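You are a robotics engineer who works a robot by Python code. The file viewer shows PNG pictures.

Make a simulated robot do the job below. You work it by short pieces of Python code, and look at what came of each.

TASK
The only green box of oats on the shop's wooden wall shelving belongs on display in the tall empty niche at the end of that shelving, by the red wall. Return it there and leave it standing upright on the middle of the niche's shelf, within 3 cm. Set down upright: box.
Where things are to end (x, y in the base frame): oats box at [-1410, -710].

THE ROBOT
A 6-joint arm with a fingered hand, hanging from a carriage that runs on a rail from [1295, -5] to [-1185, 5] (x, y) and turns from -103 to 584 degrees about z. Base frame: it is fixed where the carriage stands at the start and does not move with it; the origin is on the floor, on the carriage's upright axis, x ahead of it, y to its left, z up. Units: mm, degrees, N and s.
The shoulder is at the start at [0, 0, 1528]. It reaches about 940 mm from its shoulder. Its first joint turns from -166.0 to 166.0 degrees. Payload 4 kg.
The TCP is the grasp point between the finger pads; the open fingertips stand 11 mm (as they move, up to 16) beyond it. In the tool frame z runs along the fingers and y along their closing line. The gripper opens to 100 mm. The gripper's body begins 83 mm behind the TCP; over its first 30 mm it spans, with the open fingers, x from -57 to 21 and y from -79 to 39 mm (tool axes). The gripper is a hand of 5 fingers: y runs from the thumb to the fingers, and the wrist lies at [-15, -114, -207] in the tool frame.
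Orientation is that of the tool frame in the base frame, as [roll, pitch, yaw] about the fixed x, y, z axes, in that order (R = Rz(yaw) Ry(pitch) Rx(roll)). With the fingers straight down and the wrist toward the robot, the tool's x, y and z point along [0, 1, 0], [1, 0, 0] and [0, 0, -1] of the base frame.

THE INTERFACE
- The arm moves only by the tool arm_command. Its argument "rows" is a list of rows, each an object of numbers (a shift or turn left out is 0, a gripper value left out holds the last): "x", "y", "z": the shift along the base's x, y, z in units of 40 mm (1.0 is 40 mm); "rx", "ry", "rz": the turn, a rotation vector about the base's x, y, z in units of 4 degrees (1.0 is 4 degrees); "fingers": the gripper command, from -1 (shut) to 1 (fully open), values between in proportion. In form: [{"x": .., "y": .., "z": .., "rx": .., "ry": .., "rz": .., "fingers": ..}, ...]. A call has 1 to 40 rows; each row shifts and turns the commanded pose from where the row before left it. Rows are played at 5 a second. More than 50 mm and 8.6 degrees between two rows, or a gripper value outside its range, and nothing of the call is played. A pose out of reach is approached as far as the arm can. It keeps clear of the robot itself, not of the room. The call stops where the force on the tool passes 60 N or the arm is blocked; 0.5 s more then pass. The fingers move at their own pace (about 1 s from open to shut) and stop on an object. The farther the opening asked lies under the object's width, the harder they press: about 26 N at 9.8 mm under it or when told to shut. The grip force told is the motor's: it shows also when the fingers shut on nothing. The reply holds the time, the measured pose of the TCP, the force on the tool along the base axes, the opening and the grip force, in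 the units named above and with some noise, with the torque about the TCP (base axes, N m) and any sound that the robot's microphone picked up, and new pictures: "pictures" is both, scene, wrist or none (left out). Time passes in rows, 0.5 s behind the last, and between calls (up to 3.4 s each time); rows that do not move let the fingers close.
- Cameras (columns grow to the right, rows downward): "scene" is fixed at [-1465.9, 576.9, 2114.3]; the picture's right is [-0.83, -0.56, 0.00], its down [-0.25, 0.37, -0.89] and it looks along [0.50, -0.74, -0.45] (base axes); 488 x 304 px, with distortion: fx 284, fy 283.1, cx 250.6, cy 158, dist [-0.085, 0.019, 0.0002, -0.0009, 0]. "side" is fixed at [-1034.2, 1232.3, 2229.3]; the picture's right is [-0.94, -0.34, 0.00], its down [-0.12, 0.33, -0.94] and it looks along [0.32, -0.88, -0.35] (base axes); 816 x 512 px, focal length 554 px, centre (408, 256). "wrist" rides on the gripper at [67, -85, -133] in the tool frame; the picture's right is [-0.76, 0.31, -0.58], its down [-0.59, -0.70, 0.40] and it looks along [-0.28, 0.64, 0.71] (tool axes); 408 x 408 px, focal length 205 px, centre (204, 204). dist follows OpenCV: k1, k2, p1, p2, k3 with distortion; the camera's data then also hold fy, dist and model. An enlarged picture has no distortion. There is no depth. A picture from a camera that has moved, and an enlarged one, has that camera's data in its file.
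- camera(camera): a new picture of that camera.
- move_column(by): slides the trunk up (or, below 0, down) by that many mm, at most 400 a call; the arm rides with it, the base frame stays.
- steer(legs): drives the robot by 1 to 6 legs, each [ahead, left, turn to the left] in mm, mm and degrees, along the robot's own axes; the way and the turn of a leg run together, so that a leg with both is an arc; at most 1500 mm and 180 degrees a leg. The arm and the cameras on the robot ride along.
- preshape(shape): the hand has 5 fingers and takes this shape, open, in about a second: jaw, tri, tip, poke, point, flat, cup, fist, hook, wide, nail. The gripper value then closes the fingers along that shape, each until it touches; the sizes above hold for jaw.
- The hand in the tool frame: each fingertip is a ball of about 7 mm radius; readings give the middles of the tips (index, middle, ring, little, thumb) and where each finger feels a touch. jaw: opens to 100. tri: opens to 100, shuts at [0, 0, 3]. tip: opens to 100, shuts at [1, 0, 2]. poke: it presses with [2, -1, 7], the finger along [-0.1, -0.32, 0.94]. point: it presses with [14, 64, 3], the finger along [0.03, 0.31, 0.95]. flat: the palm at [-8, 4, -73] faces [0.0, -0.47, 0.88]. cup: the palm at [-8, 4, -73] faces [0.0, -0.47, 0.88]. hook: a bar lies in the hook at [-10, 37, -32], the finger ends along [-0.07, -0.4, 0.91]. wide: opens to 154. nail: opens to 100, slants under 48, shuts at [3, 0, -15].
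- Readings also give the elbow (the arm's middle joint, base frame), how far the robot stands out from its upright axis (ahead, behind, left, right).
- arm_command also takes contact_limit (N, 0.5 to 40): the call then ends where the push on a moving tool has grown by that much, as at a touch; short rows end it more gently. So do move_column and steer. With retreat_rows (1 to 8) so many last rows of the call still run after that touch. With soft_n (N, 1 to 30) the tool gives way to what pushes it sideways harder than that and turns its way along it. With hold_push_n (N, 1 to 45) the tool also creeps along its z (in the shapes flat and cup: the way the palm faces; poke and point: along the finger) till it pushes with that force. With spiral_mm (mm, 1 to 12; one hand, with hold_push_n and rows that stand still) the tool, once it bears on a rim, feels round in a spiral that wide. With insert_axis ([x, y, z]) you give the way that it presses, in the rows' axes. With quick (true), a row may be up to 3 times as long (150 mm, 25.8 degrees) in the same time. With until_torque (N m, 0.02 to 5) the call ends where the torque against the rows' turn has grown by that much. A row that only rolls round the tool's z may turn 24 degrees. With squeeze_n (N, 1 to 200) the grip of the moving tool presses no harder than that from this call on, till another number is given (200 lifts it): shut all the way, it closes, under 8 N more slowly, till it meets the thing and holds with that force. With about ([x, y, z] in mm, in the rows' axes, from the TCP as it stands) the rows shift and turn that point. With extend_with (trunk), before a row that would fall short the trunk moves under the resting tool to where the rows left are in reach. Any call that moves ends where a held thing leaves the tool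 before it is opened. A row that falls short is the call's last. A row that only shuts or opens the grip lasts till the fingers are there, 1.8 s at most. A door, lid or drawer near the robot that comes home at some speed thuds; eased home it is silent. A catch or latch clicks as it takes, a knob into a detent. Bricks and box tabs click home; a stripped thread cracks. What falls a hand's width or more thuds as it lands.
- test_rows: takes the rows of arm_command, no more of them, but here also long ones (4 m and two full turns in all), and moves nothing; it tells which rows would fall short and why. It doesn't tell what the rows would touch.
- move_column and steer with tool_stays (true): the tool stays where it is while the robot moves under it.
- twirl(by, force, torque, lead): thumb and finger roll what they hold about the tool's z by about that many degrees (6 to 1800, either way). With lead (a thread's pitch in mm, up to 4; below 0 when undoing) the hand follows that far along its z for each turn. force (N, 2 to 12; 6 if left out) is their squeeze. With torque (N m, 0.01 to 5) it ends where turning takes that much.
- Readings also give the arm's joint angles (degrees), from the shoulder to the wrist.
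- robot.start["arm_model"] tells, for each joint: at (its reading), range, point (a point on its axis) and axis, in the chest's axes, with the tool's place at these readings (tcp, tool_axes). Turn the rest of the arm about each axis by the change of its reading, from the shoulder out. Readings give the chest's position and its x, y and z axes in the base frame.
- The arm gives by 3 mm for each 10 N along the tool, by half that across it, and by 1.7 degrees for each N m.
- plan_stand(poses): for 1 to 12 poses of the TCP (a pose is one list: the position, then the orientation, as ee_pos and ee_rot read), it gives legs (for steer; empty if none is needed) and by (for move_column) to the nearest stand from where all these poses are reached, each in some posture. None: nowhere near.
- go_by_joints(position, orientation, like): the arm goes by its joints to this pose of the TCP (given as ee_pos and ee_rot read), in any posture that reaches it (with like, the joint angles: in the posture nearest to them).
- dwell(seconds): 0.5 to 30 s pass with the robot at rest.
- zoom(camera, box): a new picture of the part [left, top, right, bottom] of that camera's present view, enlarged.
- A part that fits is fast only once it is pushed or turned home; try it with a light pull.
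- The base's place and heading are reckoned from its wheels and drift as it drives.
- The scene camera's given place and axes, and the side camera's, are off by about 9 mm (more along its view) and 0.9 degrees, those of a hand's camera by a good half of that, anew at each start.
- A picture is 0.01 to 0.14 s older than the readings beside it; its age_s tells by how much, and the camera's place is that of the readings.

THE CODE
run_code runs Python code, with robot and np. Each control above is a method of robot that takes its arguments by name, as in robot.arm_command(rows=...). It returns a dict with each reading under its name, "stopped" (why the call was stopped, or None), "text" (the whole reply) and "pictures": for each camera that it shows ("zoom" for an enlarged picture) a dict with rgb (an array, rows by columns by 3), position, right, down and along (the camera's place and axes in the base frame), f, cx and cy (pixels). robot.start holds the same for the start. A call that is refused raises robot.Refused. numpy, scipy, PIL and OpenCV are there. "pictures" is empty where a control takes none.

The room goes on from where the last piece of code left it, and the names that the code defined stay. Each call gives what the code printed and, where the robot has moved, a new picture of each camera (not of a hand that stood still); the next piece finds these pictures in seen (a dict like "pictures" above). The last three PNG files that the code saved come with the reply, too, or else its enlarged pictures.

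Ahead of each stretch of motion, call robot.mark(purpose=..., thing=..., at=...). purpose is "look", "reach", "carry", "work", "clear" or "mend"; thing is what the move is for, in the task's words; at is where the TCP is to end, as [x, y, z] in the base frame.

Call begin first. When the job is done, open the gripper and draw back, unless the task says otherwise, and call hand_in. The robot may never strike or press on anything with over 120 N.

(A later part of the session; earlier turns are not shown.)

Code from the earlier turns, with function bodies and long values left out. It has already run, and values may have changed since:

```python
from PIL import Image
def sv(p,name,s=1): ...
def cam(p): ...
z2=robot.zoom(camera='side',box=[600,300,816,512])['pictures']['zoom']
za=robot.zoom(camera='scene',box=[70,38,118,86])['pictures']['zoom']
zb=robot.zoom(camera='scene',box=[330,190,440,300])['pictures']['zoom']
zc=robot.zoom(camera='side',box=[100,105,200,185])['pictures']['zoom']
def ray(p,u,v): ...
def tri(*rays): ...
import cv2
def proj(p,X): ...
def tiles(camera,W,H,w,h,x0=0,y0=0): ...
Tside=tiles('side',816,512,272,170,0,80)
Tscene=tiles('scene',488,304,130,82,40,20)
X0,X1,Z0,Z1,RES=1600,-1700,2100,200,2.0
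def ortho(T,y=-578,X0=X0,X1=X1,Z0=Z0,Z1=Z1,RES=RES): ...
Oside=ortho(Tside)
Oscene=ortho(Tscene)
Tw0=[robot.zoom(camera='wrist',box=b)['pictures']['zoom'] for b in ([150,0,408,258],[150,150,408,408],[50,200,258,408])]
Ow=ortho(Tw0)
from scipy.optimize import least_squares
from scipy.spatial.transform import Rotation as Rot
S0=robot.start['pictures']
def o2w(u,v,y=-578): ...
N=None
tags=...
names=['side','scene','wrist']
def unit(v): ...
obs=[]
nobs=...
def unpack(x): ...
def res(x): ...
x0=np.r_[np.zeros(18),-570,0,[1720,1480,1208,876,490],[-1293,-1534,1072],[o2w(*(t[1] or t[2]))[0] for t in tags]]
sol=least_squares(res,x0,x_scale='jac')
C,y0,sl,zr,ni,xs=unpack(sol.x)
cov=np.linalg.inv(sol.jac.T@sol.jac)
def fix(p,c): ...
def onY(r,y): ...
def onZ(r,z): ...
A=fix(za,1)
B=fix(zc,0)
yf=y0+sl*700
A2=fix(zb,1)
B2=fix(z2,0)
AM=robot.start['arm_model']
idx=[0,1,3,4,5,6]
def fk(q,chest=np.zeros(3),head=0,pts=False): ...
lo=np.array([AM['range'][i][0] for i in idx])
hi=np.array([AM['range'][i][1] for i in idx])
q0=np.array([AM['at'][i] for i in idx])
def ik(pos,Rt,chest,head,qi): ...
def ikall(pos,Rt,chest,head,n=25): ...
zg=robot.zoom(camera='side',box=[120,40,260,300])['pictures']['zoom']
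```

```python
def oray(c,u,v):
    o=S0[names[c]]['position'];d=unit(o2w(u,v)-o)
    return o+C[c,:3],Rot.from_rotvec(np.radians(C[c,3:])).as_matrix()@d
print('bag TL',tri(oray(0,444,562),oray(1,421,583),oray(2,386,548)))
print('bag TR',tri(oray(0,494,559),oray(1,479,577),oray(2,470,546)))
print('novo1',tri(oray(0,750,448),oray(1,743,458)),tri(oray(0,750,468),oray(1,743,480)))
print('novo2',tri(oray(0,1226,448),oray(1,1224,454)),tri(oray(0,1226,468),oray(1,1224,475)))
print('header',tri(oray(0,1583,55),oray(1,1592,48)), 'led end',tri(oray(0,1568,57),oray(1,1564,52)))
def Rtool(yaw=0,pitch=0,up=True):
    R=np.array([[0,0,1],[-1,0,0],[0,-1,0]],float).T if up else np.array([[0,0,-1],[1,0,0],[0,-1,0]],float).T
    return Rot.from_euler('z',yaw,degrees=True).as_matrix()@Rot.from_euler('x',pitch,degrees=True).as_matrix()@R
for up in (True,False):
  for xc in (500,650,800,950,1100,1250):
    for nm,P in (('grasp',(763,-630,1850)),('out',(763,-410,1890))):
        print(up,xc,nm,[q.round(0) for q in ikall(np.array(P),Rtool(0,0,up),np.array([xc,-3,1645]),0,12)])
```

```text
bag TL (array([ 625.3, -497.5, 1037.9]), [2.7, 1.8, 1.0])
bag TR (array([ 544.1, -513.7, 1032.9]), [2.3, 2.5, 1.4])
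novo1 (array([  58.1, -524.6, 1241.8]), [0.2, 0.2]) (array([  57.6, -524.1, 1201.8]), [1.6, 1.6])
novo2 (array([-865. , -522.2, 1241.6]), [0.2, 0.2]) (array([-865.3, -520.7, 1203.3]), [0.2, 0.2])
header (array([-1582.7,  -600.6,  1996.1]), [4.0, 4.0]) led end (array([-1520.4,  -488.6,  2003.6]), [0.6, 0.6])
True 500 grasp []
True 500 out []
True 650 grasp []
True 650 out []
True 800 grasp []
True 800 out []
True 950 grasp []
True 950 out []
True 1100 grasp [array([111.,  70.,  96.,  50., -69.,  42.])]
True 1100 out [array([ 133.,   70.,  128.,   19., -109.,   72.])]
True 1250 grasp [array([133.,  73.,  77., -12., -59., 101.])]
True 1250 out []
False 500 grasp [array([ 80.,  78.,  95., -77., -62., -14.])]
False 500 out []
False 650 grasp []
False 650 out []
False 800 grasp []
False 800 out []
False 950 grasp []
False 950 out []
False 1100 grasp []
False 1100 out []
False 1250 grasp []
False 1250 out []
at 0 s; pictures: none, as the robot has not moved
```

```python
def marg(q): return np.minimum(q-lo,hi-q).min()
import time
t=time.time()
for pitch in (0,-10,-20):
  for yaw in (0,-10):
    for xc in (1000,1080,1160,1240,1290):
        s=f'pitch {pitch} yaw {yaw} xc {xc}: '
        for nm,P in (('grasp',(763,-630,1850)),('lift',(763,-630,1895)),('out',(763,-430,1895))):
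            best=None
            for qi in ([111,70,96,50,-69,42],[133,73,77,-12,-59,101],[133,70,128,19,-109,72]):
                q,e=ik(np.array(P),Rtool(yaw,pitch),np.array([xc,-3,1645]),0,np.array(qi,float))
                if best is None or e<best[1]-0.1: best=(q,e)
            s+=f'{nm} {best[0].round(0)} e{best[1]:.0f} | '
        print(s)
print(time.time()-t,Rtool(0,-10))
```

```text
pitch 0 yaw 0 xc 1000: grasp [ 96.  74. 100.  80. -59.  11.] e0 | lift [ 96.  81.  94.  82. -59.   9.] e0 | out [ 123.   72.  134.  -10. -115.   99.] e7 | 
pitch 0 yaw 0 xc 1080: grasp [108.  71.  97.  59. -67.  33.] e0 | lift [107.  78.  91.  63. -68.  29.] e0 | out [ 130.   71.  127.   10. -108.   80.] e0 | 
pitch 0 yaw 0 xc 1160: grasp [122.  68.  92.  15. -69.  76.] e0 | lift [121.  75.  87.  18. -71.  73.] e0 | out [ 134.   72.  116.   39. -101.   51.] e0 | 
pitch 0 yaw 0 xc 1240: grasp [132.  72.  79. -11. -61. 100.] e0 | lift [132.  79.  74. -12. -62. 100.] e0 | out [ 138.   81.   99.   84. -100.    6.] e8 | 
pitch 0 yaw 0 xc 1290: grasp [137.  76.  68. -16. -53. 103.] e0 | lift [137.  83.  63. -17. -54. 104.] e0 | out [161.  81.  88. -74. -54. 161.] e0 | 
pitch 0 yaw -10 xc 1000: grasp [ 91.  75.  97.  81. -44.  12.] e0 | lift [ 91.  82.  91.  82. -44.  11.] e0 | out [ 122.   71.  133.  -32. -115.  119.] e23 | 
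pitch 0 yaw -10 xc 1080: grasp [102.  74.  93.  71. -53.  23.] e0 | lift [102.  81.  87.  73. -53.  21.] e0 | out [ 130.   71.  127.  -21. -110.  109.] e0 | 
pitch 0 yaw -10 xc 1160: grasp [112.  73.  87.  53. -58.  42.] e0 | lift [112.  79.  81.  55. -59.  40.] e0 | out [136.  70. 119.  -4. -99.  94.] e0 | 
pitch 0 yaw -10 xc 1240: grasp [123.  73.  79.  28. -59.  65.] e0 | lift [123.  80.  73.  29. -59.  64.] e0 | out [137.  73. 107.  39. -89.  51.] e0 | 
pitch 0 yaw -10 xc 1290: grasp [129.  75.  70.  15. -55.  78.] e0 | lift [128.  82.  65.  15. -56.  77.] e0 | out [136.  79.  97.  66. -87.  25.] e22 | 
pitch -10 yaw 0 xc 1000: grasp [ 97.  65. 105.  60. -55.  36.] e0 | lift [ 97.  72. 101.  64. -56.  32.] e0 | out [ 123.   67.  138.  -15. -107.  110.] e0 | 
pitch -10 yaw 0 xc 1080: grasp [110.  63. 101.  38. -60.  60.] e0 | lift [109.  70.  97.  41. -62.  55.] e0 | out [129.  65. 130.  12. -97.  85.] e0 | 
pitch -10 yaw 0 xc 1160: grasp [122.  64.  93.  10. -59.  86.] e0 | lift [122.  70.  90.  11. -61.  85.] e0 | out [130.  71. 118.  65. -93.  31.] e0 | 
pitch -10 yaw 0 xc 1240: grasp [131.  68.  81.  -6. -51. 101.] e0 | lift [131.  74.  77.  -6. -53. 102.] e0 | out [158.  73. 104. -69. -57. 166.] e0 | 
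pitch -10 yaw 0 xc 1290: grasp [136.  72.  71. -11. -44. 105.] e0 | lift [136.  78.  66. -12. -45. 106.] e0 | out [159.  73.  95. -59. -52. 153.] e0 | 
pitch -10 yaw -10 xc 1000: grasp [ 92.  67. 101.  68. -41.  30.] e0 | lift [ 92.  74.  96.  70. -41.  27.] e0 | out [ 121.   70.  136.  -43. -114.  134.] e0 | 
pitch -10 yaw -10 xc 1080: grasp [103.  66.  97.  57. -48.  42.] e0 | lift [103.  73.  92.  59. -49.  39.] e0 | out [ 132.   66.  131.  -31. -100.  126.] e0 | 
pitch -10 yaw -10 xc 1160: grasp [114.  66.  91.  40. -51.  60.] e0 | lift [113.  73.  86.  42. -53.  57.] e0 | out [138.  64. 122. -12. -88. 108.] e0 | 
pitch -10 yaw -10 xc 1240: grasp [123.  68.  81.  21. -49.  78.] e0 | lift [123.  74.  77.  23. -51.  76.] e0 | out [152.  70. 108. -56. -73. 153.] e0 | 
pitch -10 yaw -10 xc 1290: grasp [129.  71.  72.  12. -45.  86.] e0 | lift [129.  77.  68.  13. -46.  86.] e0 | out [153.  69. 101. -42. -66. 138.] e0 | 
pitch -20 yaw 0 xc 1000: grasp [ 99.  58. 107.  45. -47.  57.] e0 | lift [ 98.  65. 103.  48. -49.  53.] e0 | out [126.  61. 140. -30. -96. 131.] e0 | 
pitch -20 yaw 0 xc 1080: grasp [111.  58. 102.  28. -50.  76.] e0 | lift [110.  64.  98.  30. -52.  73.] e0 | out [128.  58. 132.  11. -85.  91.] e0 | 
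pitch -20 yaw 0 xc 1160: grasp [121.  60.  93.  10. -47.  93.] e0 | lift [121.  66.  90.  11. -49.  92.] e0 | out [151.  65. 120. -62. -66. 169.] e0 | 
pitch -20 yaw 0 xc 1240: grasp [130.  64.  81.  -1. -39. 104.] e0 | lift [130.  70.  78.  -1. -42. 104.] e0 | out [154.  64. 108. -47. -55. 151.] e0 | 
pitch -20 yaw 0 xc 1290: grasp [134.  68.  71.  -6. -33. 107.] e0 | lift [134.  74.  67.  -6. -35. 108.] e0 | out [156.  65.  99. -42. -48. 144.] e0 | 
pitch -20 yaw -10 xc 1000: grasp [ 93.  61. 102.  56. -34.  47.] e0 | lift [ 93.  67.  98.  58. -36.  44.] e0 | out [ 124.   67.  138.  -60. -107.  157.] e0 | 
pitch -20 yaw -10 xc 1080: grasp [104.  61.  98.  45. -39.  59.] e0 | lift [104.  67.  94.  47. -41.  56.] e0 | out [136.  65. 132. -62. -93. 163.] e0 | 
pitch -20 yaw -10 xc 1160: grasp [114.  62.  91.  32. -41.  73.] e0 | lift [114.  68.  88.  33. -43.  71.] e0 | out [124.  63. 122.  54. -72.  46.] e0 | 
pitch -20 yaw -10 xc 1240: grasp [123.  65.  81.  19. -37.  86.] e0 | lift [123.  71.  77.  20. -40.  85.] e0 | out [144.  60. 112. -13. -66. 116.] e0 | 
pitch -20 yaw -10 xc 1290: grasp [128.  68.  72.  12. -33.  93.] e0 | lift [128.  74.  68.  13. -35.  92.] e0 | out [149.  62. 104. -19. -58. 121.] e0 | 
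16.435349702835083 [[ 0.   -1.    0.  ]
 [ 0.17  0.   -0.98]
 [ 0.98  0.    0.17]]
at 0 s; pictures: none, as the robot has not moved
```

```python
def chain(poses,chest,qi):
    q=np.array(qi,float)
    for P,yaw,pitch in poses:
        q,e=ik(np.array(P,float),Rtool(yaw,pitch),np.array(chest,float),0,q)
        pts=fk(q,np.array(chest,float),0,True)[2]
        print(P,yaw,pitch,q.round(0),'e%.1f'%e,'elbow',pts[2].round(0),'j5',pts[3].round(0))
    return q
for xc in (1060,1100,1140):
    print(xc)
    chain([((763,-630,1865),0,-10),((763,-630,1910),0,-10),((763,-560,1910),0,-10),((763,-500,1910),0,-10),((763,-470,1900),0,-14),((763,-440,1860),0,-20),((763,-420,1780),0,-20),((763,-410,1650),0,-15),((763,-410,1500),0,-10),((763,-410,1400),5,-10)],(xc,-5,1645),[110,63,101,38,-60,60])
print('niche')
for zc_ in (1645,1528,1400):
  print(zc_)
  chain([((-1410,-712,1250),14,-10),((-1410,-712,1280),14,-10),((-1430,-560,1280),14,-10),((-1450,-420,1300),14,-10)],(-1150,5,zc_),[110,30,60,0,20,90])
```

```text
1060
(763, -630, 1865) 0 -10 [106.  66. 101.  46. -60.  51.] e0.0 elbow [ 961. -345. 1527.] j5 [ 935. -433. 1762.]
(763, -630, 1910) 0 -10 [106.  73.  97.  50. -62.  47.] e0.0 elbow [ 960. -357. 1571.] j5 [ 937. -436. 1810.]
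(763, -560, 1910) 0 -10 [106.  76. 108.  77. -69.  17.] e0.0 elbow [ 956. -359. 1590.] j5 [ 950. -381. 1841.]
(763, -500, 1910) 0 -10 [110.  74. 116.  84. -73.   9.] e25.7 elbow [ 934. -350. 1581.] j5 [ 937. -343. 1834.]
(763, -470, 1900) 0 -14 [112.  71. 123.  84. -75.  11.] e26.5 elbow [ 926. -342. 1557.] j5 [ 935. -320. 1808.]
(763, -440, 1860) 0 -20 [113.  63. 134.  84. -75.  14.] e13.5 elbow [ 927. -325. 1507.] j5 [ 941. -291. 1757.]
(763, -420, 1780) 0 -20 [113.  50. 145.  84. -75.  14.] e0.1 elbow [ 937. -289. 1436.] j5 [ 948. -263. 1687.]
(763, -410, 1650) 0 -15 [115.  37. 147.  84. -77.  14.] e43.3 elbow [ 954. -235. 1371.] j5 [ 945. -253. 1622.]
(763, -410, 1500) 0 -10 [134.  -6. 135.  -8. -31. 101.] e0.0 elbow [1063.   -2. 1272.] j5 [ 912. -158. 1400.]
(763, -410, 1400) 5 -10 [141. -12. 122. -19. -11. 102.] e0.0 elbow [1090.   19. 1274.] j5 [ 897. -136. 1324.]
1100
(763, -630, 1865) 0 -10 [113.  65.  99.  32. -62.  65.] e0.0 elbow [ 964. -330. 1522.] j5 [ 922. -428. 1751.]
(763, -630, 1910) 0 -10 [112.  72.  94.  35. -63.  62.] e0.0 elbow [ 961. -342. 1564.] j5 [ 925. -432. 1797.]
(763, -560, 1910) 0 -10 [114.  72. 106.  53. -73.  42.] e0.0 elbow [ 954. -339. 1565.] j5 [ 935. -382. 1813.]
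(763, -500, 1910) 0 -10 [115.  76. 112.  84. -78.  10.] e10.2 elbow [ 941. -338. 1592.] j5 [ 941. -339. 1845.]
(763, -470, 1900) 0 -14 [117.  72. 120.  84. -80.  12.] e10.9 elbow [ 932. -329. 1568.] j5 [ 939. -316. 1820.]
(763, -440, 1860) 0 -20 [119.  64. 131.  84. -80.  16.] e1.7 elbow [ 932. -313. 1518.] j5 [ 945. -289. 1769.]
(763, -420, 1780) 0 -20 [120.  52. 140.  84. -81.  16.] e14.6 elbow [ 943. -280. 1448.] j5 [ 953. -264. 1700.]
(763, -410, 1650) 0 -15 [120.  37. 147.  84. -81.  14.] e45.0 elbow [ 973. -225. 1371.] j5 [ 963. -242. 1623.]
(763, -410, 1500) 0 -10 [118.  24. 147.  84. -78.  13.] e102.4 elbow [1014. -166. 1320.] j5 [ 978. -235. 1560.]
(763, -410, 1400) 5 -10 [119.  16. 147.  84. -81.  13.] e159.9 elbow [1033. -128. 1299.] j5 [ 982. -223. 1527.]
1140
(763, -630, 1865) 0 -10 [119.  65.  95.  17. -61.  80.] e0.0 elbow [ 968. -313. 1522.] j5 [ 910. -418. 1744.]
(763, -630, 1910) 0 -10 [119.  71.  91.  19. -63.  78.] e0.0 elbow [ 964. -323. 1562.] j5 [ 910. -421. 1789.]
(763, -560, 1910) 0 -10 [125.  68. 104.   8. -74.  88.] e0.0 elbow [ 934. -298. 1541.] j5 [ 892. -356. 1783.]
(763, -500, 1910) 0 -10 [122.  72. 111.  57. -83.  39.] e4.9 elbow [ 948. -315. 1568.] j5 [ 936. -335. 1819.]
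(763, -470, 1900) 0 -14 [122.  74. 115.  84. -84.  14.] e6.9 elbow [ 945. -316. 1580.] j5 [ 947. -312. 1832.]
(763, -440, 1860) 0 -20 [123.  66. 126.  84. -84.  17.] e18.9 elbow [ 944. -301. 1529.] j5 [ 954. -286. 1781.]
(763, -420, 1780) 0 -20 [125.  55. 136.  84. -85.  17.] e30.8 elbow [ 955. -272. 1461.] j5 [ 961. -264. 1714.]
(763, -410, 1650) 0 -15 [125.  39. 143.  84. -85.  15.] e58.7 elbow [ 988. -221. 1382.] j5 [ 974. -242. 1633.]
(763, -410, 1500) 0 -10 [123.  26. 145.  84. -82.  12.] e112.6 elbow [1033. -168. 1327.] j5 [ 990. -233. 1567.]
(763, -410, 1400) 5 -10 [125.  20. 143.  84. -87.  11.] e169.4 elbow [1048. -137. 1308.] j5 [ 985. -228. 1536.]
niche
1645
(-1410, -712, 1250) 14 -10 [111.  36.  30.   2.  32.  97.] e0.0 elbow [-1241.  -225.  1366.] j5 [-1319.  -424.  1231.]
(-1410, -712, 1280) 14 -10 [112.  31.  45.   2.  22.  97.] e0.0 elbow [-1232.  -203.  1347.] j5 [-1317.  -420.  1249.]
(-1430, -560, 1280) 14 -10 [125.   7.  81. -11.  10.  96.] e0.0 elbow [-1196.   -62.  1281.] j5 [-1337.  -266.  1233.]
(-1450, -420, 1300) 14 -10 [148.  -7. 100. -34.   6.  98.] e0.0 elbow [-1144.     9.  1272.] j5 [-1357.  -126.  1246.]
1528
(-1410, -712, 1250) 14 -10 [112.  27.  67.   2.   4.  96.] e0.0 elbow [-1225.  -184.  1215.] j5 [-1317.  -418.  1194.]
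(-1410, -712, 1280) 14 -10 [112.  27.  72.   2.  -1.  96.] e0.0 elbow [-1225.  -184.  1215.] j5 [-1317.  -418.  1217.]
(-1430, -560, 1280) 14 -10 [125.   7. 101. -11. -10. 100.] e0.0 elbow [-1197.   -64.  1164.] j5 [-1339.  -269.  1206.]
(-1450, -420, 1300) 14 -10 [148.  -5. 119. -35. -12. 110.] e0.0 elbow [-1156.     1.  1155.] j5 [-1362.  -128.  1223.]
1400
(-1410, -712, 1250) 14 -10 [112.  30.  84.   2. -17.  95.] e0.0 elbow [-1230.  -198.  1098.] j5 [-1319.  -424.  1167.]
(-1410, -712, 1280) 14 -10 [112.  32.  87.   2. -21.  95.] e0.0 elbow [-1233.  -206.  1104.] j5 [-1320.  -427.  1192.]
(-1430, -560, 1280) 14 -10 [125.  15. 115. -13. -31. 105.] e0.0 elbow [-1225.  -102.  1050.] j5 [-1349.  -279.  1181.]
(-1450, -420, 1300) 14 -10 [150.   7. 133. -44. -32. 129.] e0.0 elbow [-1222.   -37.  1037.] j5 [-1384.  -133.  1205.]
at 0 s; pictures: none, as the robot has not moved
```

```python
AX=[unit(np.array(AM['axis'][i])) for i in idx];PT=[np.array(AM['point'][i]) for i in idx];AT=np.array([AM['at'][i] for i in idx])
TA=Rot.from_matrix(np.array(AM['tool_axes']).T).as_matrix();TCP0=np.array(AM['tcp'])
def rod(a,t):
    K=np.array([[0,-a[2],a[1]],[a[2],0,-a[0]],[-a[1],a[0],0]]);return np.eye(3)+np.sin(t)*K+(1-np.cos(t))*K@K
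def fkj(q,chest):
    R=np.eye(3);t=np.array(chest,float);P=[];Aa=[]
    for k in range(6):
        P.append(R@PT[k]+t);Aa.append(R@AX[k]);Ri=rod(AX[k],np.radians(q[k]-AT[k]));t=t+R@(PT[k]-Ri@PT[k]);R=R@Ri
    p=R@TCP0+t;P=np.array(P);Aa=np.array(Aa)
    J=np.vstack([np.cross(Aa,p-P).T,300*Aa.T])
    return p,R@TA,P,J
def ikn(pos,Rt,chest,q,n=30):
    q=np.array(q,float)
    for _ in range(n):
        p,R,P,J=fkj(q,chest);e=np.r_[pos-p,300*Rot.from_matrix(Rt@R.T).as_rotvec()]
        if np.linalg.norm(e)<0.05:break
        d=np.degrees(np.linalg.solve(J.T@J+4*np.eye(6),J.T@e));d*=min(1,8/np.abs(d).max());q=np.clip(q+d,lo,hi)
    return q,np.linalg.norm(e),np.linalg.svd(J)[1][-1]
for pitch in (-8,-12,-16,-20):
    for xc in (1160,1200,1240,1280):
        q=[130,68,81,-6,-51,101];s=f'p{pitch} xc{xc} '
        for y in np.arange(-630,-459,10):
            q,e,sm=ikn(np.array([763,y,1905]),Rtool(0,pitch),(xc,-5,1645),q)
            if y in(-630,-550,-500,-470): s+=f'|{y} {q.round(0).astype(int)} s{sm:.0f} e{e:.0f}'
        print(s)
```

```text
p-8 xc1160 |-630 [122  72  89  12 -64  84] s40 e0|-550 [134  69 103 -24 -74 119] s15 e0|-500 [145  76 106 -74 -72 170] s30 e0|-470 [149  79 108 -84 -69 172] s36 e55
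p-8 xc1200 |-630 [127  74  83   0 -60  95] s49 e0|-550 [138  71  96 -30 -68 125] s32 e0|-500 [147  74 101 -60 -67 155] s40 e0|-470 [151  76 104 -74 -65 170] s46 e0
p-8 xc1240 |-630 [132  76  76  -8 -55 102] s64 e0|-550 [141  73  90 -31 -62 125] s49 e0|-500 [149  74  95 -51 -62 145] s53 e0|-470 [153  75  98 -62 -61 157] s58 e0
p-8 xc1280 |-630 [135  79  67 -12 -49 105] s81 e0|-550 [144  75  82 -31 -56 123] s67 e0|-500 [151  75  88 -46 -57 139] s69 e0|-470 [155  75  91 -55 -56 148] s72 e0
p-12 xc1160 |-630 [122  70  89  11 -60  87] s49 e0|-550 [131  67 104 -10 -71 108] s21 e0|-500 [143  70 109 -55 -72 153] s24 e0|-470 [148  74 111 -76 -69 172] s32 e22
p-12 xc1200 |-630 [127  72  84   1 -56  96] s59 e0|-550 [136  68  98 -21 -65 118] s37 e0|-500 [145  70 104 -47 -66 145] s38 e0|-470 [150  71 106 -62 -65 161] s43 e0
p-12 xc1240 |-630 [131  74  77  -6 -51 102] s72 e0|-550 [140  70  91 -25 -59 121] s54 e0|-500 [147  70  97 -43 -61 139] s53 e0|-470 [152  71 100 -53 -60 151] s56 e0
p-12 xc1280 |-630 [135  77  68 -10 -45 106] s89 e0|-550 [143  73  83 -26 -53 121] s71 e0|-500 [149  72  90 -39 -55 135] s70 e0|-470 [153  72  93 -48 -54 144] s71 e0
p-16 xc1160 |-630 [122  69  90  11 -55  89] s59 e0|-550 [130  64 105  -3 -66 103] s30 e0|-500 [139  65 111 -34 -70 135] s23 e0|-470 [146  68 114 -58 -69 160] s27 e0
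p-16 xc1200 |-630 [127  70  84   2 -52  98] s69 e0|-550 [135  66  99 -14 -61 114] s44 e0|-500 [143  66 105 -35 -64 135] s39 e0|-470 [148  67 108 -49 -64 151] s41 e0
p-16 xc1240 |-630 [131  73  77  -4 -47 103] s82 e0|-550 [139  68  92 -19 -56 118] s60 e0|-500 [146  67  99 -34 -58 134] s55 e0|-470 [150  68 102 -44 -58 145] s56 e0
p-16 xc1280 |-630 [134  76  69  -8 -41 106] s97 e0|-550 [142  71  84 -21 -50 120] s77 e0|-500 [148  69  91 -33 -52 132] s72 e0|-470 [152  69  95 -41 -53 140] s72 e0
p-20 xc1160 |-630 [121  67  90  11 -50  92] s70 e0|-550 [128  63 105   1 -62 102] s40 e0|-500 [136  62 112 -19 -67 122] s27 e0|-470 [143  63 116 -39 -68 143] s26 e0
p-20 xc1200 |-630 [126  69  84   4 -47  99] s79 e0|-550 [134  64  99  -9 -57 111] s53 e0|-500 [141  63 106 -25 -61 127] s43 e0|-470 [146  64 110 -37 -62 141] s42 e0
p-20 xc1240 |-630 [130  71  77  -2 -43 104] s91 e0|-550 [138  66  92 -14 -52 116] s67 e0|-500 [144  65 100 -27 -55 129] s60 e0|-470 [149  65 103 -36 -56 139] s58 e0
p-20 xc1280 |-630 [134  74  69  -6 -37 107] s105 e0|-550 [141  69  85 -17 -46 118] s84 e0|-500 [147  67  92 -27 -49 129] s77 e0|-470 [151  67  96 -34 -50 136] s75 e0
at 0 s; pictures: none, as the robot has not moved
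```

```python
HP=np.array([[x,y,z] for x in(-58,23) for y,z in((-93,-6),(91,-6),(-93,-60),(91,-60),(39,-127),(-90,-127))]+[[90,-85,-133],[67,-110,-133],[67,-85,-105]],float)
def body(q,chest):
    p,R,P,J=fkj(q,chest);return p,R,p+HP@R.T,P
chest=(0,0,1645)
qpre,e,sm=ikn(np.array([763-1240,-450,1862]),Rtool(-4,-10),chest,[150,70,100,-45,-60,140]);print(qpre,e,sm)
def plan(qa,qb,chest,n=14,ylim=-465,extra=None):
    def f(x):
        Q=np.vstack([qa,x.reshape(-1,6),qb]);B=[body(q,chest) for q in Q];r=[]
        T=np.array([b[0] for b in B])
        r+=list((np.diff(Q,axis=0)*[1.2,1.2,1,.6,.6,.4]).ravel()/5)+list(np.diff(T,axis=0).ravel()/40)
        r+=list(np.diff(Q,2,axis=0).ravel()/2)+list(np.diff(T,2,axis=0).ravel()/12)
        for b,q in zip(B[1:-1],Q[1:-1]):
            r+=list(np.maximum(0,ylim-b[2][:,1])/4)+list(np.maximum(0,ylim+50-b[3][2:,1])/4)
            r.append(max(0,-70-q[4]))
            r.append(max(0,q[2]-135))
            r.append(max(0,45-np.linalg.svd(fkj(q,chest)[3])[1][-1])/3)
            if extra: r+=extra(b,q)
        return np.array(r)
    x0=np.linspace(qa,qb,n+1)[1:-1].ravel()
    s=least_squares(f,x0,bounds=(np.tile(lo,n-1),np.tile(hi,n-1)),max_nfev=25)
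    return np.vstack([qa,s.x.reshape(-1,6),qb])
def show(Q,chest):
    for q in Q:
        p,R,H,P=body(q,chest);print(q.round(0),p.round(0),'miny hand %.0f arm %.0f'%(H[:,1].min(),P[2:,1].min()),'s%.0f'%np.linalg.svd(fkj(q,chest)[3])[1][-1],'z',R[:,2].round(2))
show(np.linspace(q0,qpre,8),chest)
t=time.time();Q1=plan(q0,qpre,chest);print(time.time()-t);show(Q1,chest)
```

```text
[151.87  65.   107.32 -52.93 -64.29 149.04] 0.00012556521922676904 41.699953184427166
[ 76.  22.  74. -84. -54.  10.] [ 296. -388. 1098.] miny hand -446 arm -413 s102 z [-0. -0. -1.]
[ 87.  28.  79. -79. -56.  30.] [ 225. -512. 1178.] miny hand -609 arm -488 s99 z [ 0.08  0.   -1.  ]
[ 98.  34.  84. -75. -57.  50.] [ 120. -609. 1273.] miny hand -716 arm -543 s91 z [ 0.22 -0.07 -0.97]
[108.  40.  88. -70. -58.  69.] [  -9. -669. 1380.] miny hand -759 arm -561 s81 z [ 0.35 -0.27 -0.9 ]
[119.  47.  93. -66. -60.  89.] [-150. -683. 1497.] miny hand -759 arm -541 s71 z [ 0.39 -0.54 -0.75]
[130.  53.  98. -62. -61. 109.] [-286. -648. 1621.] miny hand -696 arm -486 s61 z [ 0.32 -0.8  -0.5 ]
[141.  59. 103. -57. -63. 129.] [-400. -567. 1745.] miny hand -580 arm -406 s51 z [ 0.14 -0.97 -0.18]
[152.  65. 107. -53. -64. 149.] [-477. -450. 1862.] miny hand -461 arm -309 s42 z [-0.07 -0.98  0.17]
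18.97665500640869
[ 76.  22.  74. -84. -54.  10.] [ 296. -388. 1098.] miny hand -446 arm -413 s102 z [-0. -0. -1.]
[ 85.  15.  78. -84. -57.  21.] [ 220. -369. 1061.] miny hand -461 arm -386 s95 z [-0.03  0.17 -0.99]
[ 95.   9.  82. -84. -61.  33.] [ 147. -351. 1036.] miny hand -467 arm -367 s85 z [ 0.01  0.32 -0.95]
[107.   5.  86. -83. -64.  44.] [  76. -344. 1027.] miny hand -466 arm -350 s72 z [ 0.12  0.39 -0.91]
[118.   3.  90. -82. -67.  56.] [   3. -349. 1033.] miny hand -457 arm -337 s61 z [ 0.27  0.36 -0.89]
[128.   3.  94. -80. -69.  67.] [ -74. -361. 1053.] miny hand -465 arm -325 s52 z [ 0.39  0.23 -0.89]
[137.   5.  99. -78. -69.  78.] [-154. -377. 1089.] miny hand -464 arm -315 s47 z [ 0.45  0.02 -0.89]
[144.   8. 103. -75. -68.  89.] [-234. -394. 1142.] miny hand -465 arm -307 s45 z [ 0.42 -0.22 -0.88]
[149.  13. 106. -73. -67.  99.] [-309. -412. 1212.] miny hand -465 arm -302 s44 z [ 0.34 -0.45 -0.83]
[151.  19. 109. -70. -65. 108.] [-373. -429. 1299.] miny hand -465 arm -302 s45 z [ 0.23 -0.65 -0.73]
[153.  26. 111. -67. -64. 117.] [-424. -444. 1399.] miny hand -465 arm -305 s45 z [ 0.12 -0.8  -0.59]
[153.  35. 112. -64. -63. 126.] [-458. -456. 1509.] miny hand -465 arm -310 s45 z [ 0.03 -0.91 -0.42]
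[153.  44. 112. -61. -63. 134.] [-478. -463. 1625.] miny hand -464 arm -313 s45 z [-0.03 -0.97 -0.23]
[153.  54. 110. -57. -63. 141.] [-484. -461. 1744.] miny hand -461 arm -314 s44 z [-0.06 -1.   -0.03]
[152.  65. 107. -53. -64. 149.] [-477. -450. 1862.] miny hand -461 arm -309 s42 z [-0.07 -0.98  0.17]
at 0 s; pictures: none, as the robot has not moved
```

```python
from scipy.interpolate import CubicSpline
def pose(r): return np.array(r['ee_pos'],float),Rot.from_euler('xyz',r['ee_rot'],degrees=True).as_matrix()
def q6(r): return np.array(r['joint angles'])[idx]
def mkrows(Ps,Rs,n=None,step=44,ang=7.5,ease=3):
    Ps=np.array(Ps,float);Rs=Rot.from_matrix(np.array(Rs))
    d=np.maximum(np.linalg.norm(np.diff(Ps,axis=0),axis=1)/step,np.degrees((Rs[1:]*Rs[:-1].inv()).magnitude())/ang)+1e-9
    s=np.r_[0,np.cumsum(d)]
    def w(n): i=np.arange(n);return np.minimum(1,np.minimum(i+1,n-i)/(ease+1))
    if n is None:
        n=1
        while w(n).sum()<s[-1]: n+=1
    u=np.r_[0,np.cumsum(w(n))];u=np.clip(u/u[-1]*s[-1],0,s[-1])
    from scipy.spatial.transform import Slerp
    P=np.stack([np.interp(u,s,Ps[:,k]) for k in range(3)],1);R=Slerp(s,Rs)(u)
    dP=np.diff(P,axis=0)/40;dR=np.degrees((R[1:]*R[:-1].inv()).as_rotvec())/4
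    return [dict(zip(('x','y','z','rx','ry','rz'),map(float,np.r_[a,b].round(4)))) for a,b in zip(dP,dR)]
def jrows(Q,r,Pend,Rend,**k):
    chest=np.array(r['chest position']);Qd=CubicSpline(np.linspace(0,1,len(Q)),Q)(np.linspace(0,1,200))
    F=[fkj(q,chest) for q in Qd];Ps=np.array([f[0] for f in F]);Rs=[f[1] for f in F]
    p0,R0=pose(r);t=np.linspace(0,1,200)[:,None]
    Ps=Ps+(1-t)*(p0-Ps[0])+t*(Pend-Ps[-1])
    e0=Rot.from_matrix(R0@Rs[0].T).as_rotvec();e1=Rot.from_matrix(Rend@Rs[-1].T).as_rotvec()
    Rs=[Rot.from_rotvec((1-a)*e0+a*e1).as_matrix()@R for a,R in zip(t[:,0],Rs)]
    return mkrows(Ps,Rs,**k)
robot.mark(purpose='reach',thing='green box of oats',at=[763,-625,1862])
r=robot.preshape(shape='wide');print(r['text'])
r=robot.move_column(by=115);print(r['text'])
rows1=jrows(Q1,r,np.array([763-1240,-450,1862.]),Rtool(-4,-10));print(len(rows1))
print(robot.test_rows(rows=rows1)['text'])
```

```text
time: 0.9
ee_pos: [295.1, -388.8, 980.3]
ee_rot: [-180.0, 0.2, 89.9]
force: [0.4, -0.9, 0.8]
torque: [0.0, -0.02, -0.01]
gripper_width: 153.1
grip_force: 0.0
shape: wide
fingertips: [[5.3, 81.4, -19.6], [-10.6, 82.4, -14.4], [-27.9, 81.2, -15.8], [-45.7, 73.2, -37.7], [-0.9, -84.9, -13.1]]
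joint angles: [75.8, 22.0, 0.0, 74.0, -83.7, -54.1, 9.8]
elbow: [45.5, -169.2, 1196.1]
trunk travel left (down, up): [-481.0, 119.0]
robot x, y, heading: [2.9, -2.3, 0.2]
stands out: [387.0, 94.0, 94.0, 460.0]
chest position: [-0.3, 0.9, 1528.8]
chest axes: [[1.0, 0.0, 0.0], [0.0, 1.0, 0.0], [0.0, 0.0, 1.0]]
time: 2.8
ee_pos: [296.7, -387.9, 1095.6]
ee_rot: [-180.0, 0.2, 89.9]
force: [-0.6, 0.0, 0.1]
torque: [-0.01, 0.03, -0.02]
gripper_width: 153.9
grip_force: 0.0
shape: wide
fingertips: [[5.3, 81.4, -19.6], [-11.3, 84.3, -15.3], [-27.1, 83.6, -19.2], [-47.6, 76.0, -43.0], [-0.1, -85.7, -13.7]]
joint angles: [75.8, 22.1, 0.0, 74.1, -83.9, -54.1, 10.2]
elbow: [43.2, -168.0, 1311.7]
trunk travel left (down, up): [-596.0, 4.0]
robot x, y, heading: [2.9, -2.3, 0.2]
stands out: [390.0, 94.0, 94.0, 460.0]
chest position: [1.0, 0.3, 1641.9]
chest axes: [[1.0, 0.0, 0.0], [0.0, 1.0, 0.0], [0.0, 0.0, 1.0]]
42
Traceback (most recent call last):
  File "code12", line 29, in <module>
    print(robot.test_rows(rows=rows1)['text'])
          ~~~~~~~~~~~~~~~^^^^^^^^^^^^
Refused: the rows must be a list of 1 to 40 entries
at 3 s; pictures: scene, wrist, side
```

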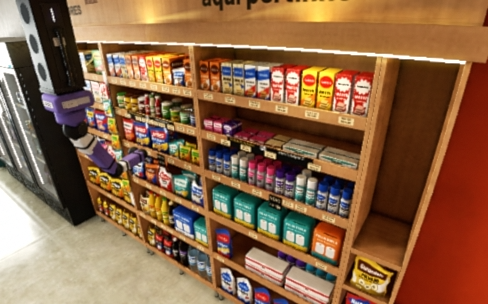

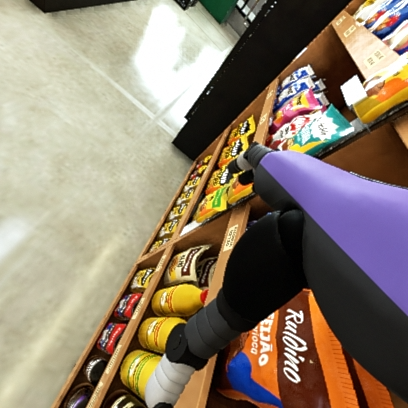

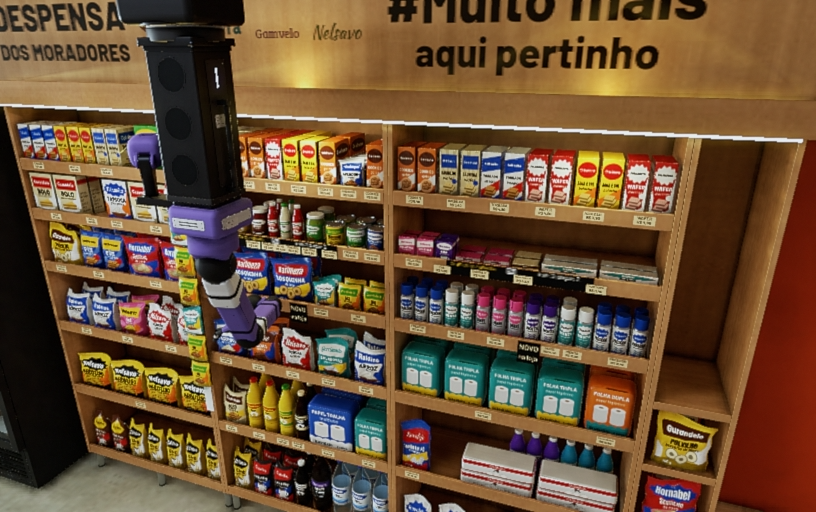

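```python
rows1=jrows(Q1,r,np.array([763-1240,-450,1862.]),Rtool(-4,-10),n=40,ease=2)
print(max(40*np.linalg.norm([w['x'],w['y'],w['z']]) for w in rows1),max(4*np.linalg.norm([w['rx'],w['ry'],w['rz']]) for w in rows1))
print(robot.test_rows(rows=rows1)['text'])
W1=seen['wrist'];print(cam(W1))
```

```text
44.728140940575656 7.624464151663381
every row is in reach
fingertips at the last pose, as now bent (base frame): [[-558.0, -424.0, 1865.0], [-561.0, -431.0, 1849.0], [-561.0, -431.0, 1831.0], [-551.0, -411.0, 1809.0], [-392.0, -443.0, 1860.0]]
{'position': array([ 212.1, -321.2, 1228. ]), 'right': array([ 0.31, -0.76,  0.58]), 'down': array([-0.7 , -0.59, -0.4 ]), 'along': array([ 0.64, -0.28, -0.71]), 'f': 205.0, 'cx': 204.0, 'cy': 204.0, 'age_s': 0.033}
at 3 s; pictures: scene, wrist, side
```

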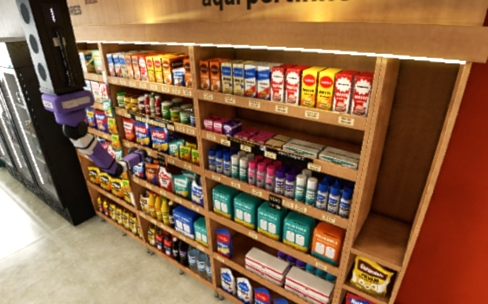

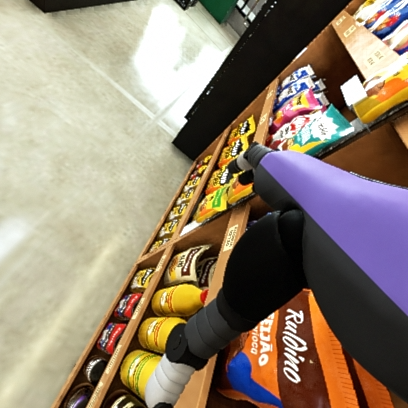

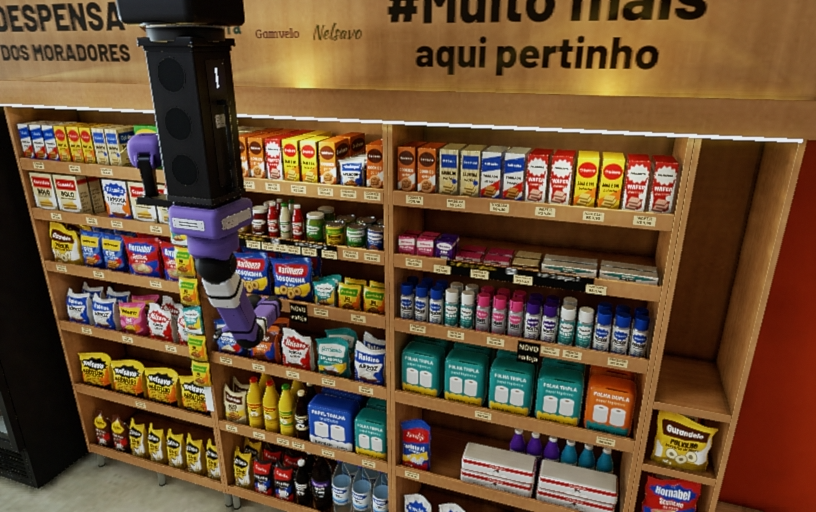

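```python
r=robot.arm_command(rows=rows1);print(r['text'])
zh=robot.zoom(camera='side',box=[200,110,380,290])['pictures']['zoom']
zi=robot.zoom(camera='scene',box=[110,40,260,170])['pictures']['zoom']
sv(zh,'zh.png',1.5);sv(zi,'zi.png',2.5)
```

```text
time: 11.3
ee_pos: [-478.3, -450.4, 1861.9]
ee_rot: [0.7, -79.9, 85.1]
force: [-1.1, 0.4, -0.4]
torque: [0.03, -0.01, 0.01]
gripper_width: 153.9
grip_force: 0.1
shape: wide
fingertips: [[5.3, 81.4, -19.6], [-11.3, 84.3, -15.3], [-27.1, 83.6, -19.2], [-47.6, 76.0, -43.0], [-0.1, -85.7, -13.7]]
joint angles: [151.7, 65.4, 0.0, 107.0, -52.4, -64.5, 148.4]
elbow: [-309.9, -165.4, 1522.8]
joints allow a turn about the tool's z of: [0.0, 0.0]
trunk travel left (down, up): [-596.0, 4.0]
robot x, y, heading: [2.9, -2.3, 0.2]
stands out: [298.0, 570.0, 96.0, 456.0]
chest position: [1.0, 0.3, 1641.9]
chest axes: [[1.0, 0.0, 0.0], [0.0, 1.0, 0.0], [0.0, 0.0, 1.0]]
at 11 s; pictures: scene, wrist, side, zh.png, zi.png
```

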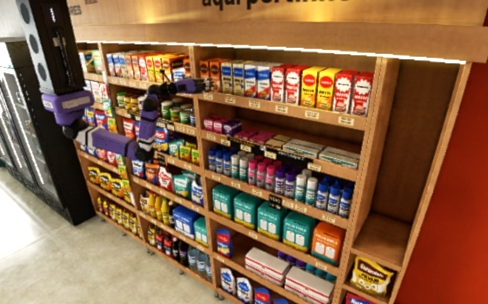

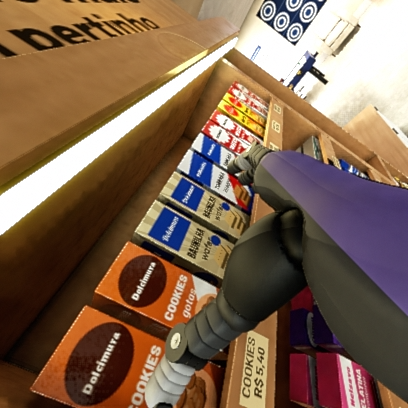

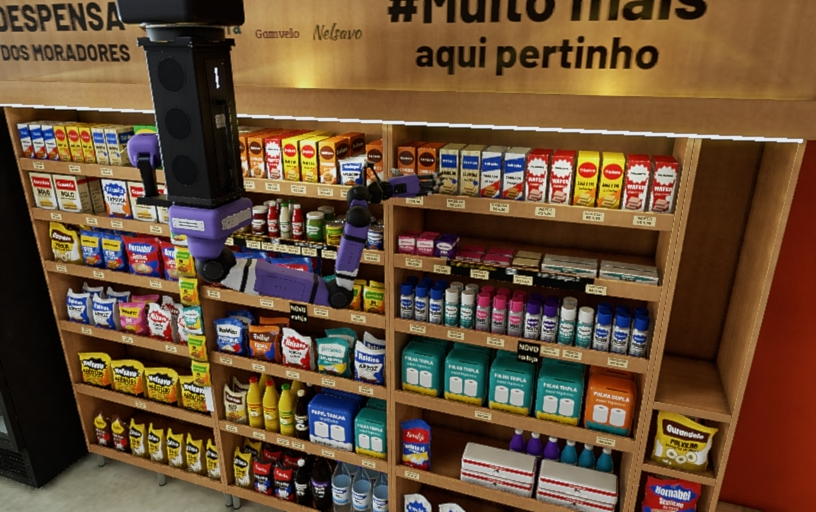

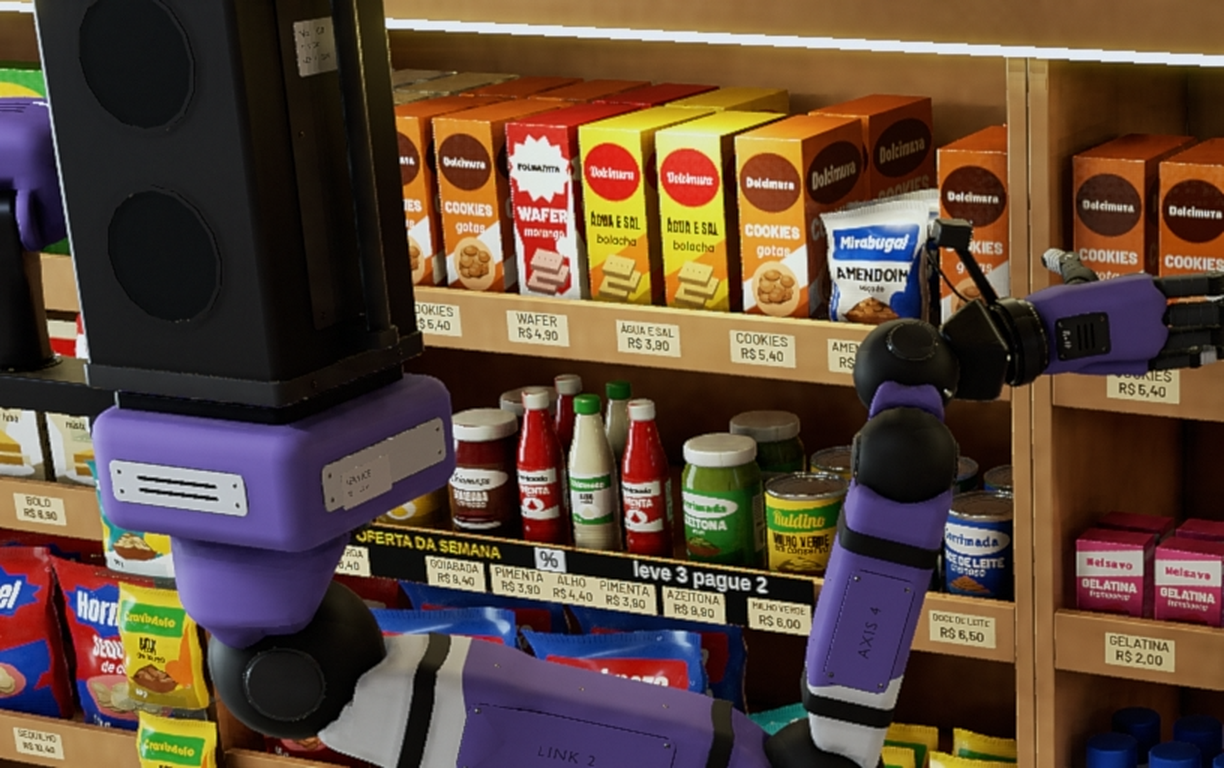

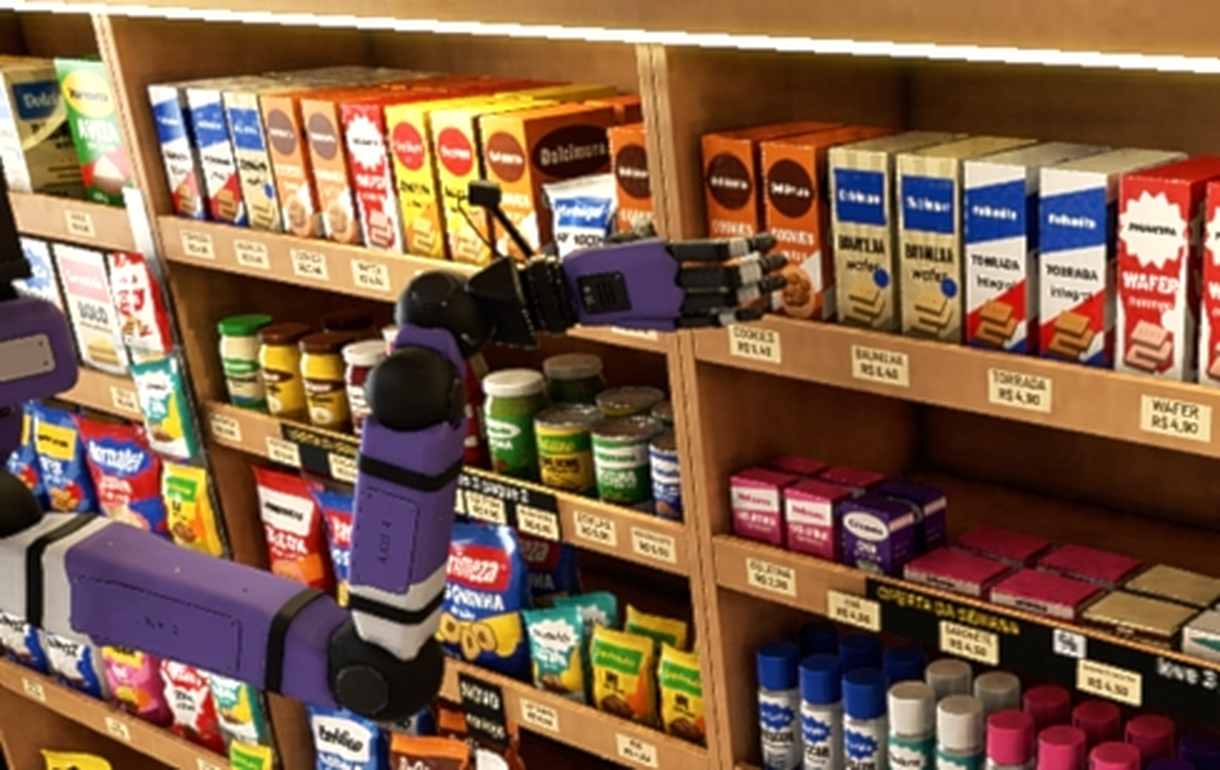

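```python
from PIL import ImageDraw
def overlay(p,pts,name,s=1.5,lines=()):
    im=Image.fromarray(p['rgb']).resize((int(p['rgb'].shape[1]*s),int(p['rgb'].shape[0]*s)),Image.LANCZOS);d=ImageDraw.Draw(im)
    for X in pts:
        uv,z=proj(p,X);u,v=uv*s
        if z>0:d.ellipse([u-3,v-3,u+3,v+3],outline=(0,255,0),width=2)
    for a,b in lines:
        (ua,za_),(ub,zb_)=proj(p,a),proj(p,b)
        if za_>0 and zb_>0:d.line([*(ua*s),*(ub*s)],fill=(255,0,255),width=1)
    im.save(name)
def rpts(r):
    p,R=pose(r);P=fkj(q6(r),r['chest position'])[2]
    return list(P[1:])+[p+R@np.array(t) for t in r['fingertips']]+[p+R@np.array([67,-85,-133])]
zh2=robot.zoom(camera='side',box=[330,140,460,230])['pictures']['zoom']
zi2=robot.zoom(camera='scene',box=[135,65,215,125])['pictures']['zoom']
overlay(fix(zh2,0),rpts(r),'a.png',1.5);overlay(fix(zi2,1),rpts(r),'b.png',2.5)
W2=robot.zoom(camera='wrist',box=[0,0,408,408])['pictures']['zoom']
L=[((-330,-527.5,z),(-1270,-524.5,z)) for z in(1770,1713,1995)]+[((x,-527,1713),(x,-527,1995)) for x in(-1290,-1522)]
overlay(W2,rpts(r)[5:10],'c.png',2.5,L)
sc=seen['scene'];K=np.array([[284,0,250.6],[0,283.1,158],[0,0,1]])
u=cv2.undistortPoints(np.array([[[72.,224.]],[[95,215]]]),K,sc['dist'])[:,0]
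F=fix(sc,1)
for a in u: print(onZ((F['position'],unit(F['along']+a[0]*F['right']+a[1]*F['down'])),0))
print(onZ(ray(fix(seen['side'],0),33,487),0))
```

```text
[1714.2 -322.3    0. ]
[1648.8 -578.4    0. ]
[1678.4 -323.7    0. ]
at 11 s; pictures: a.png, b.png, c.png
```

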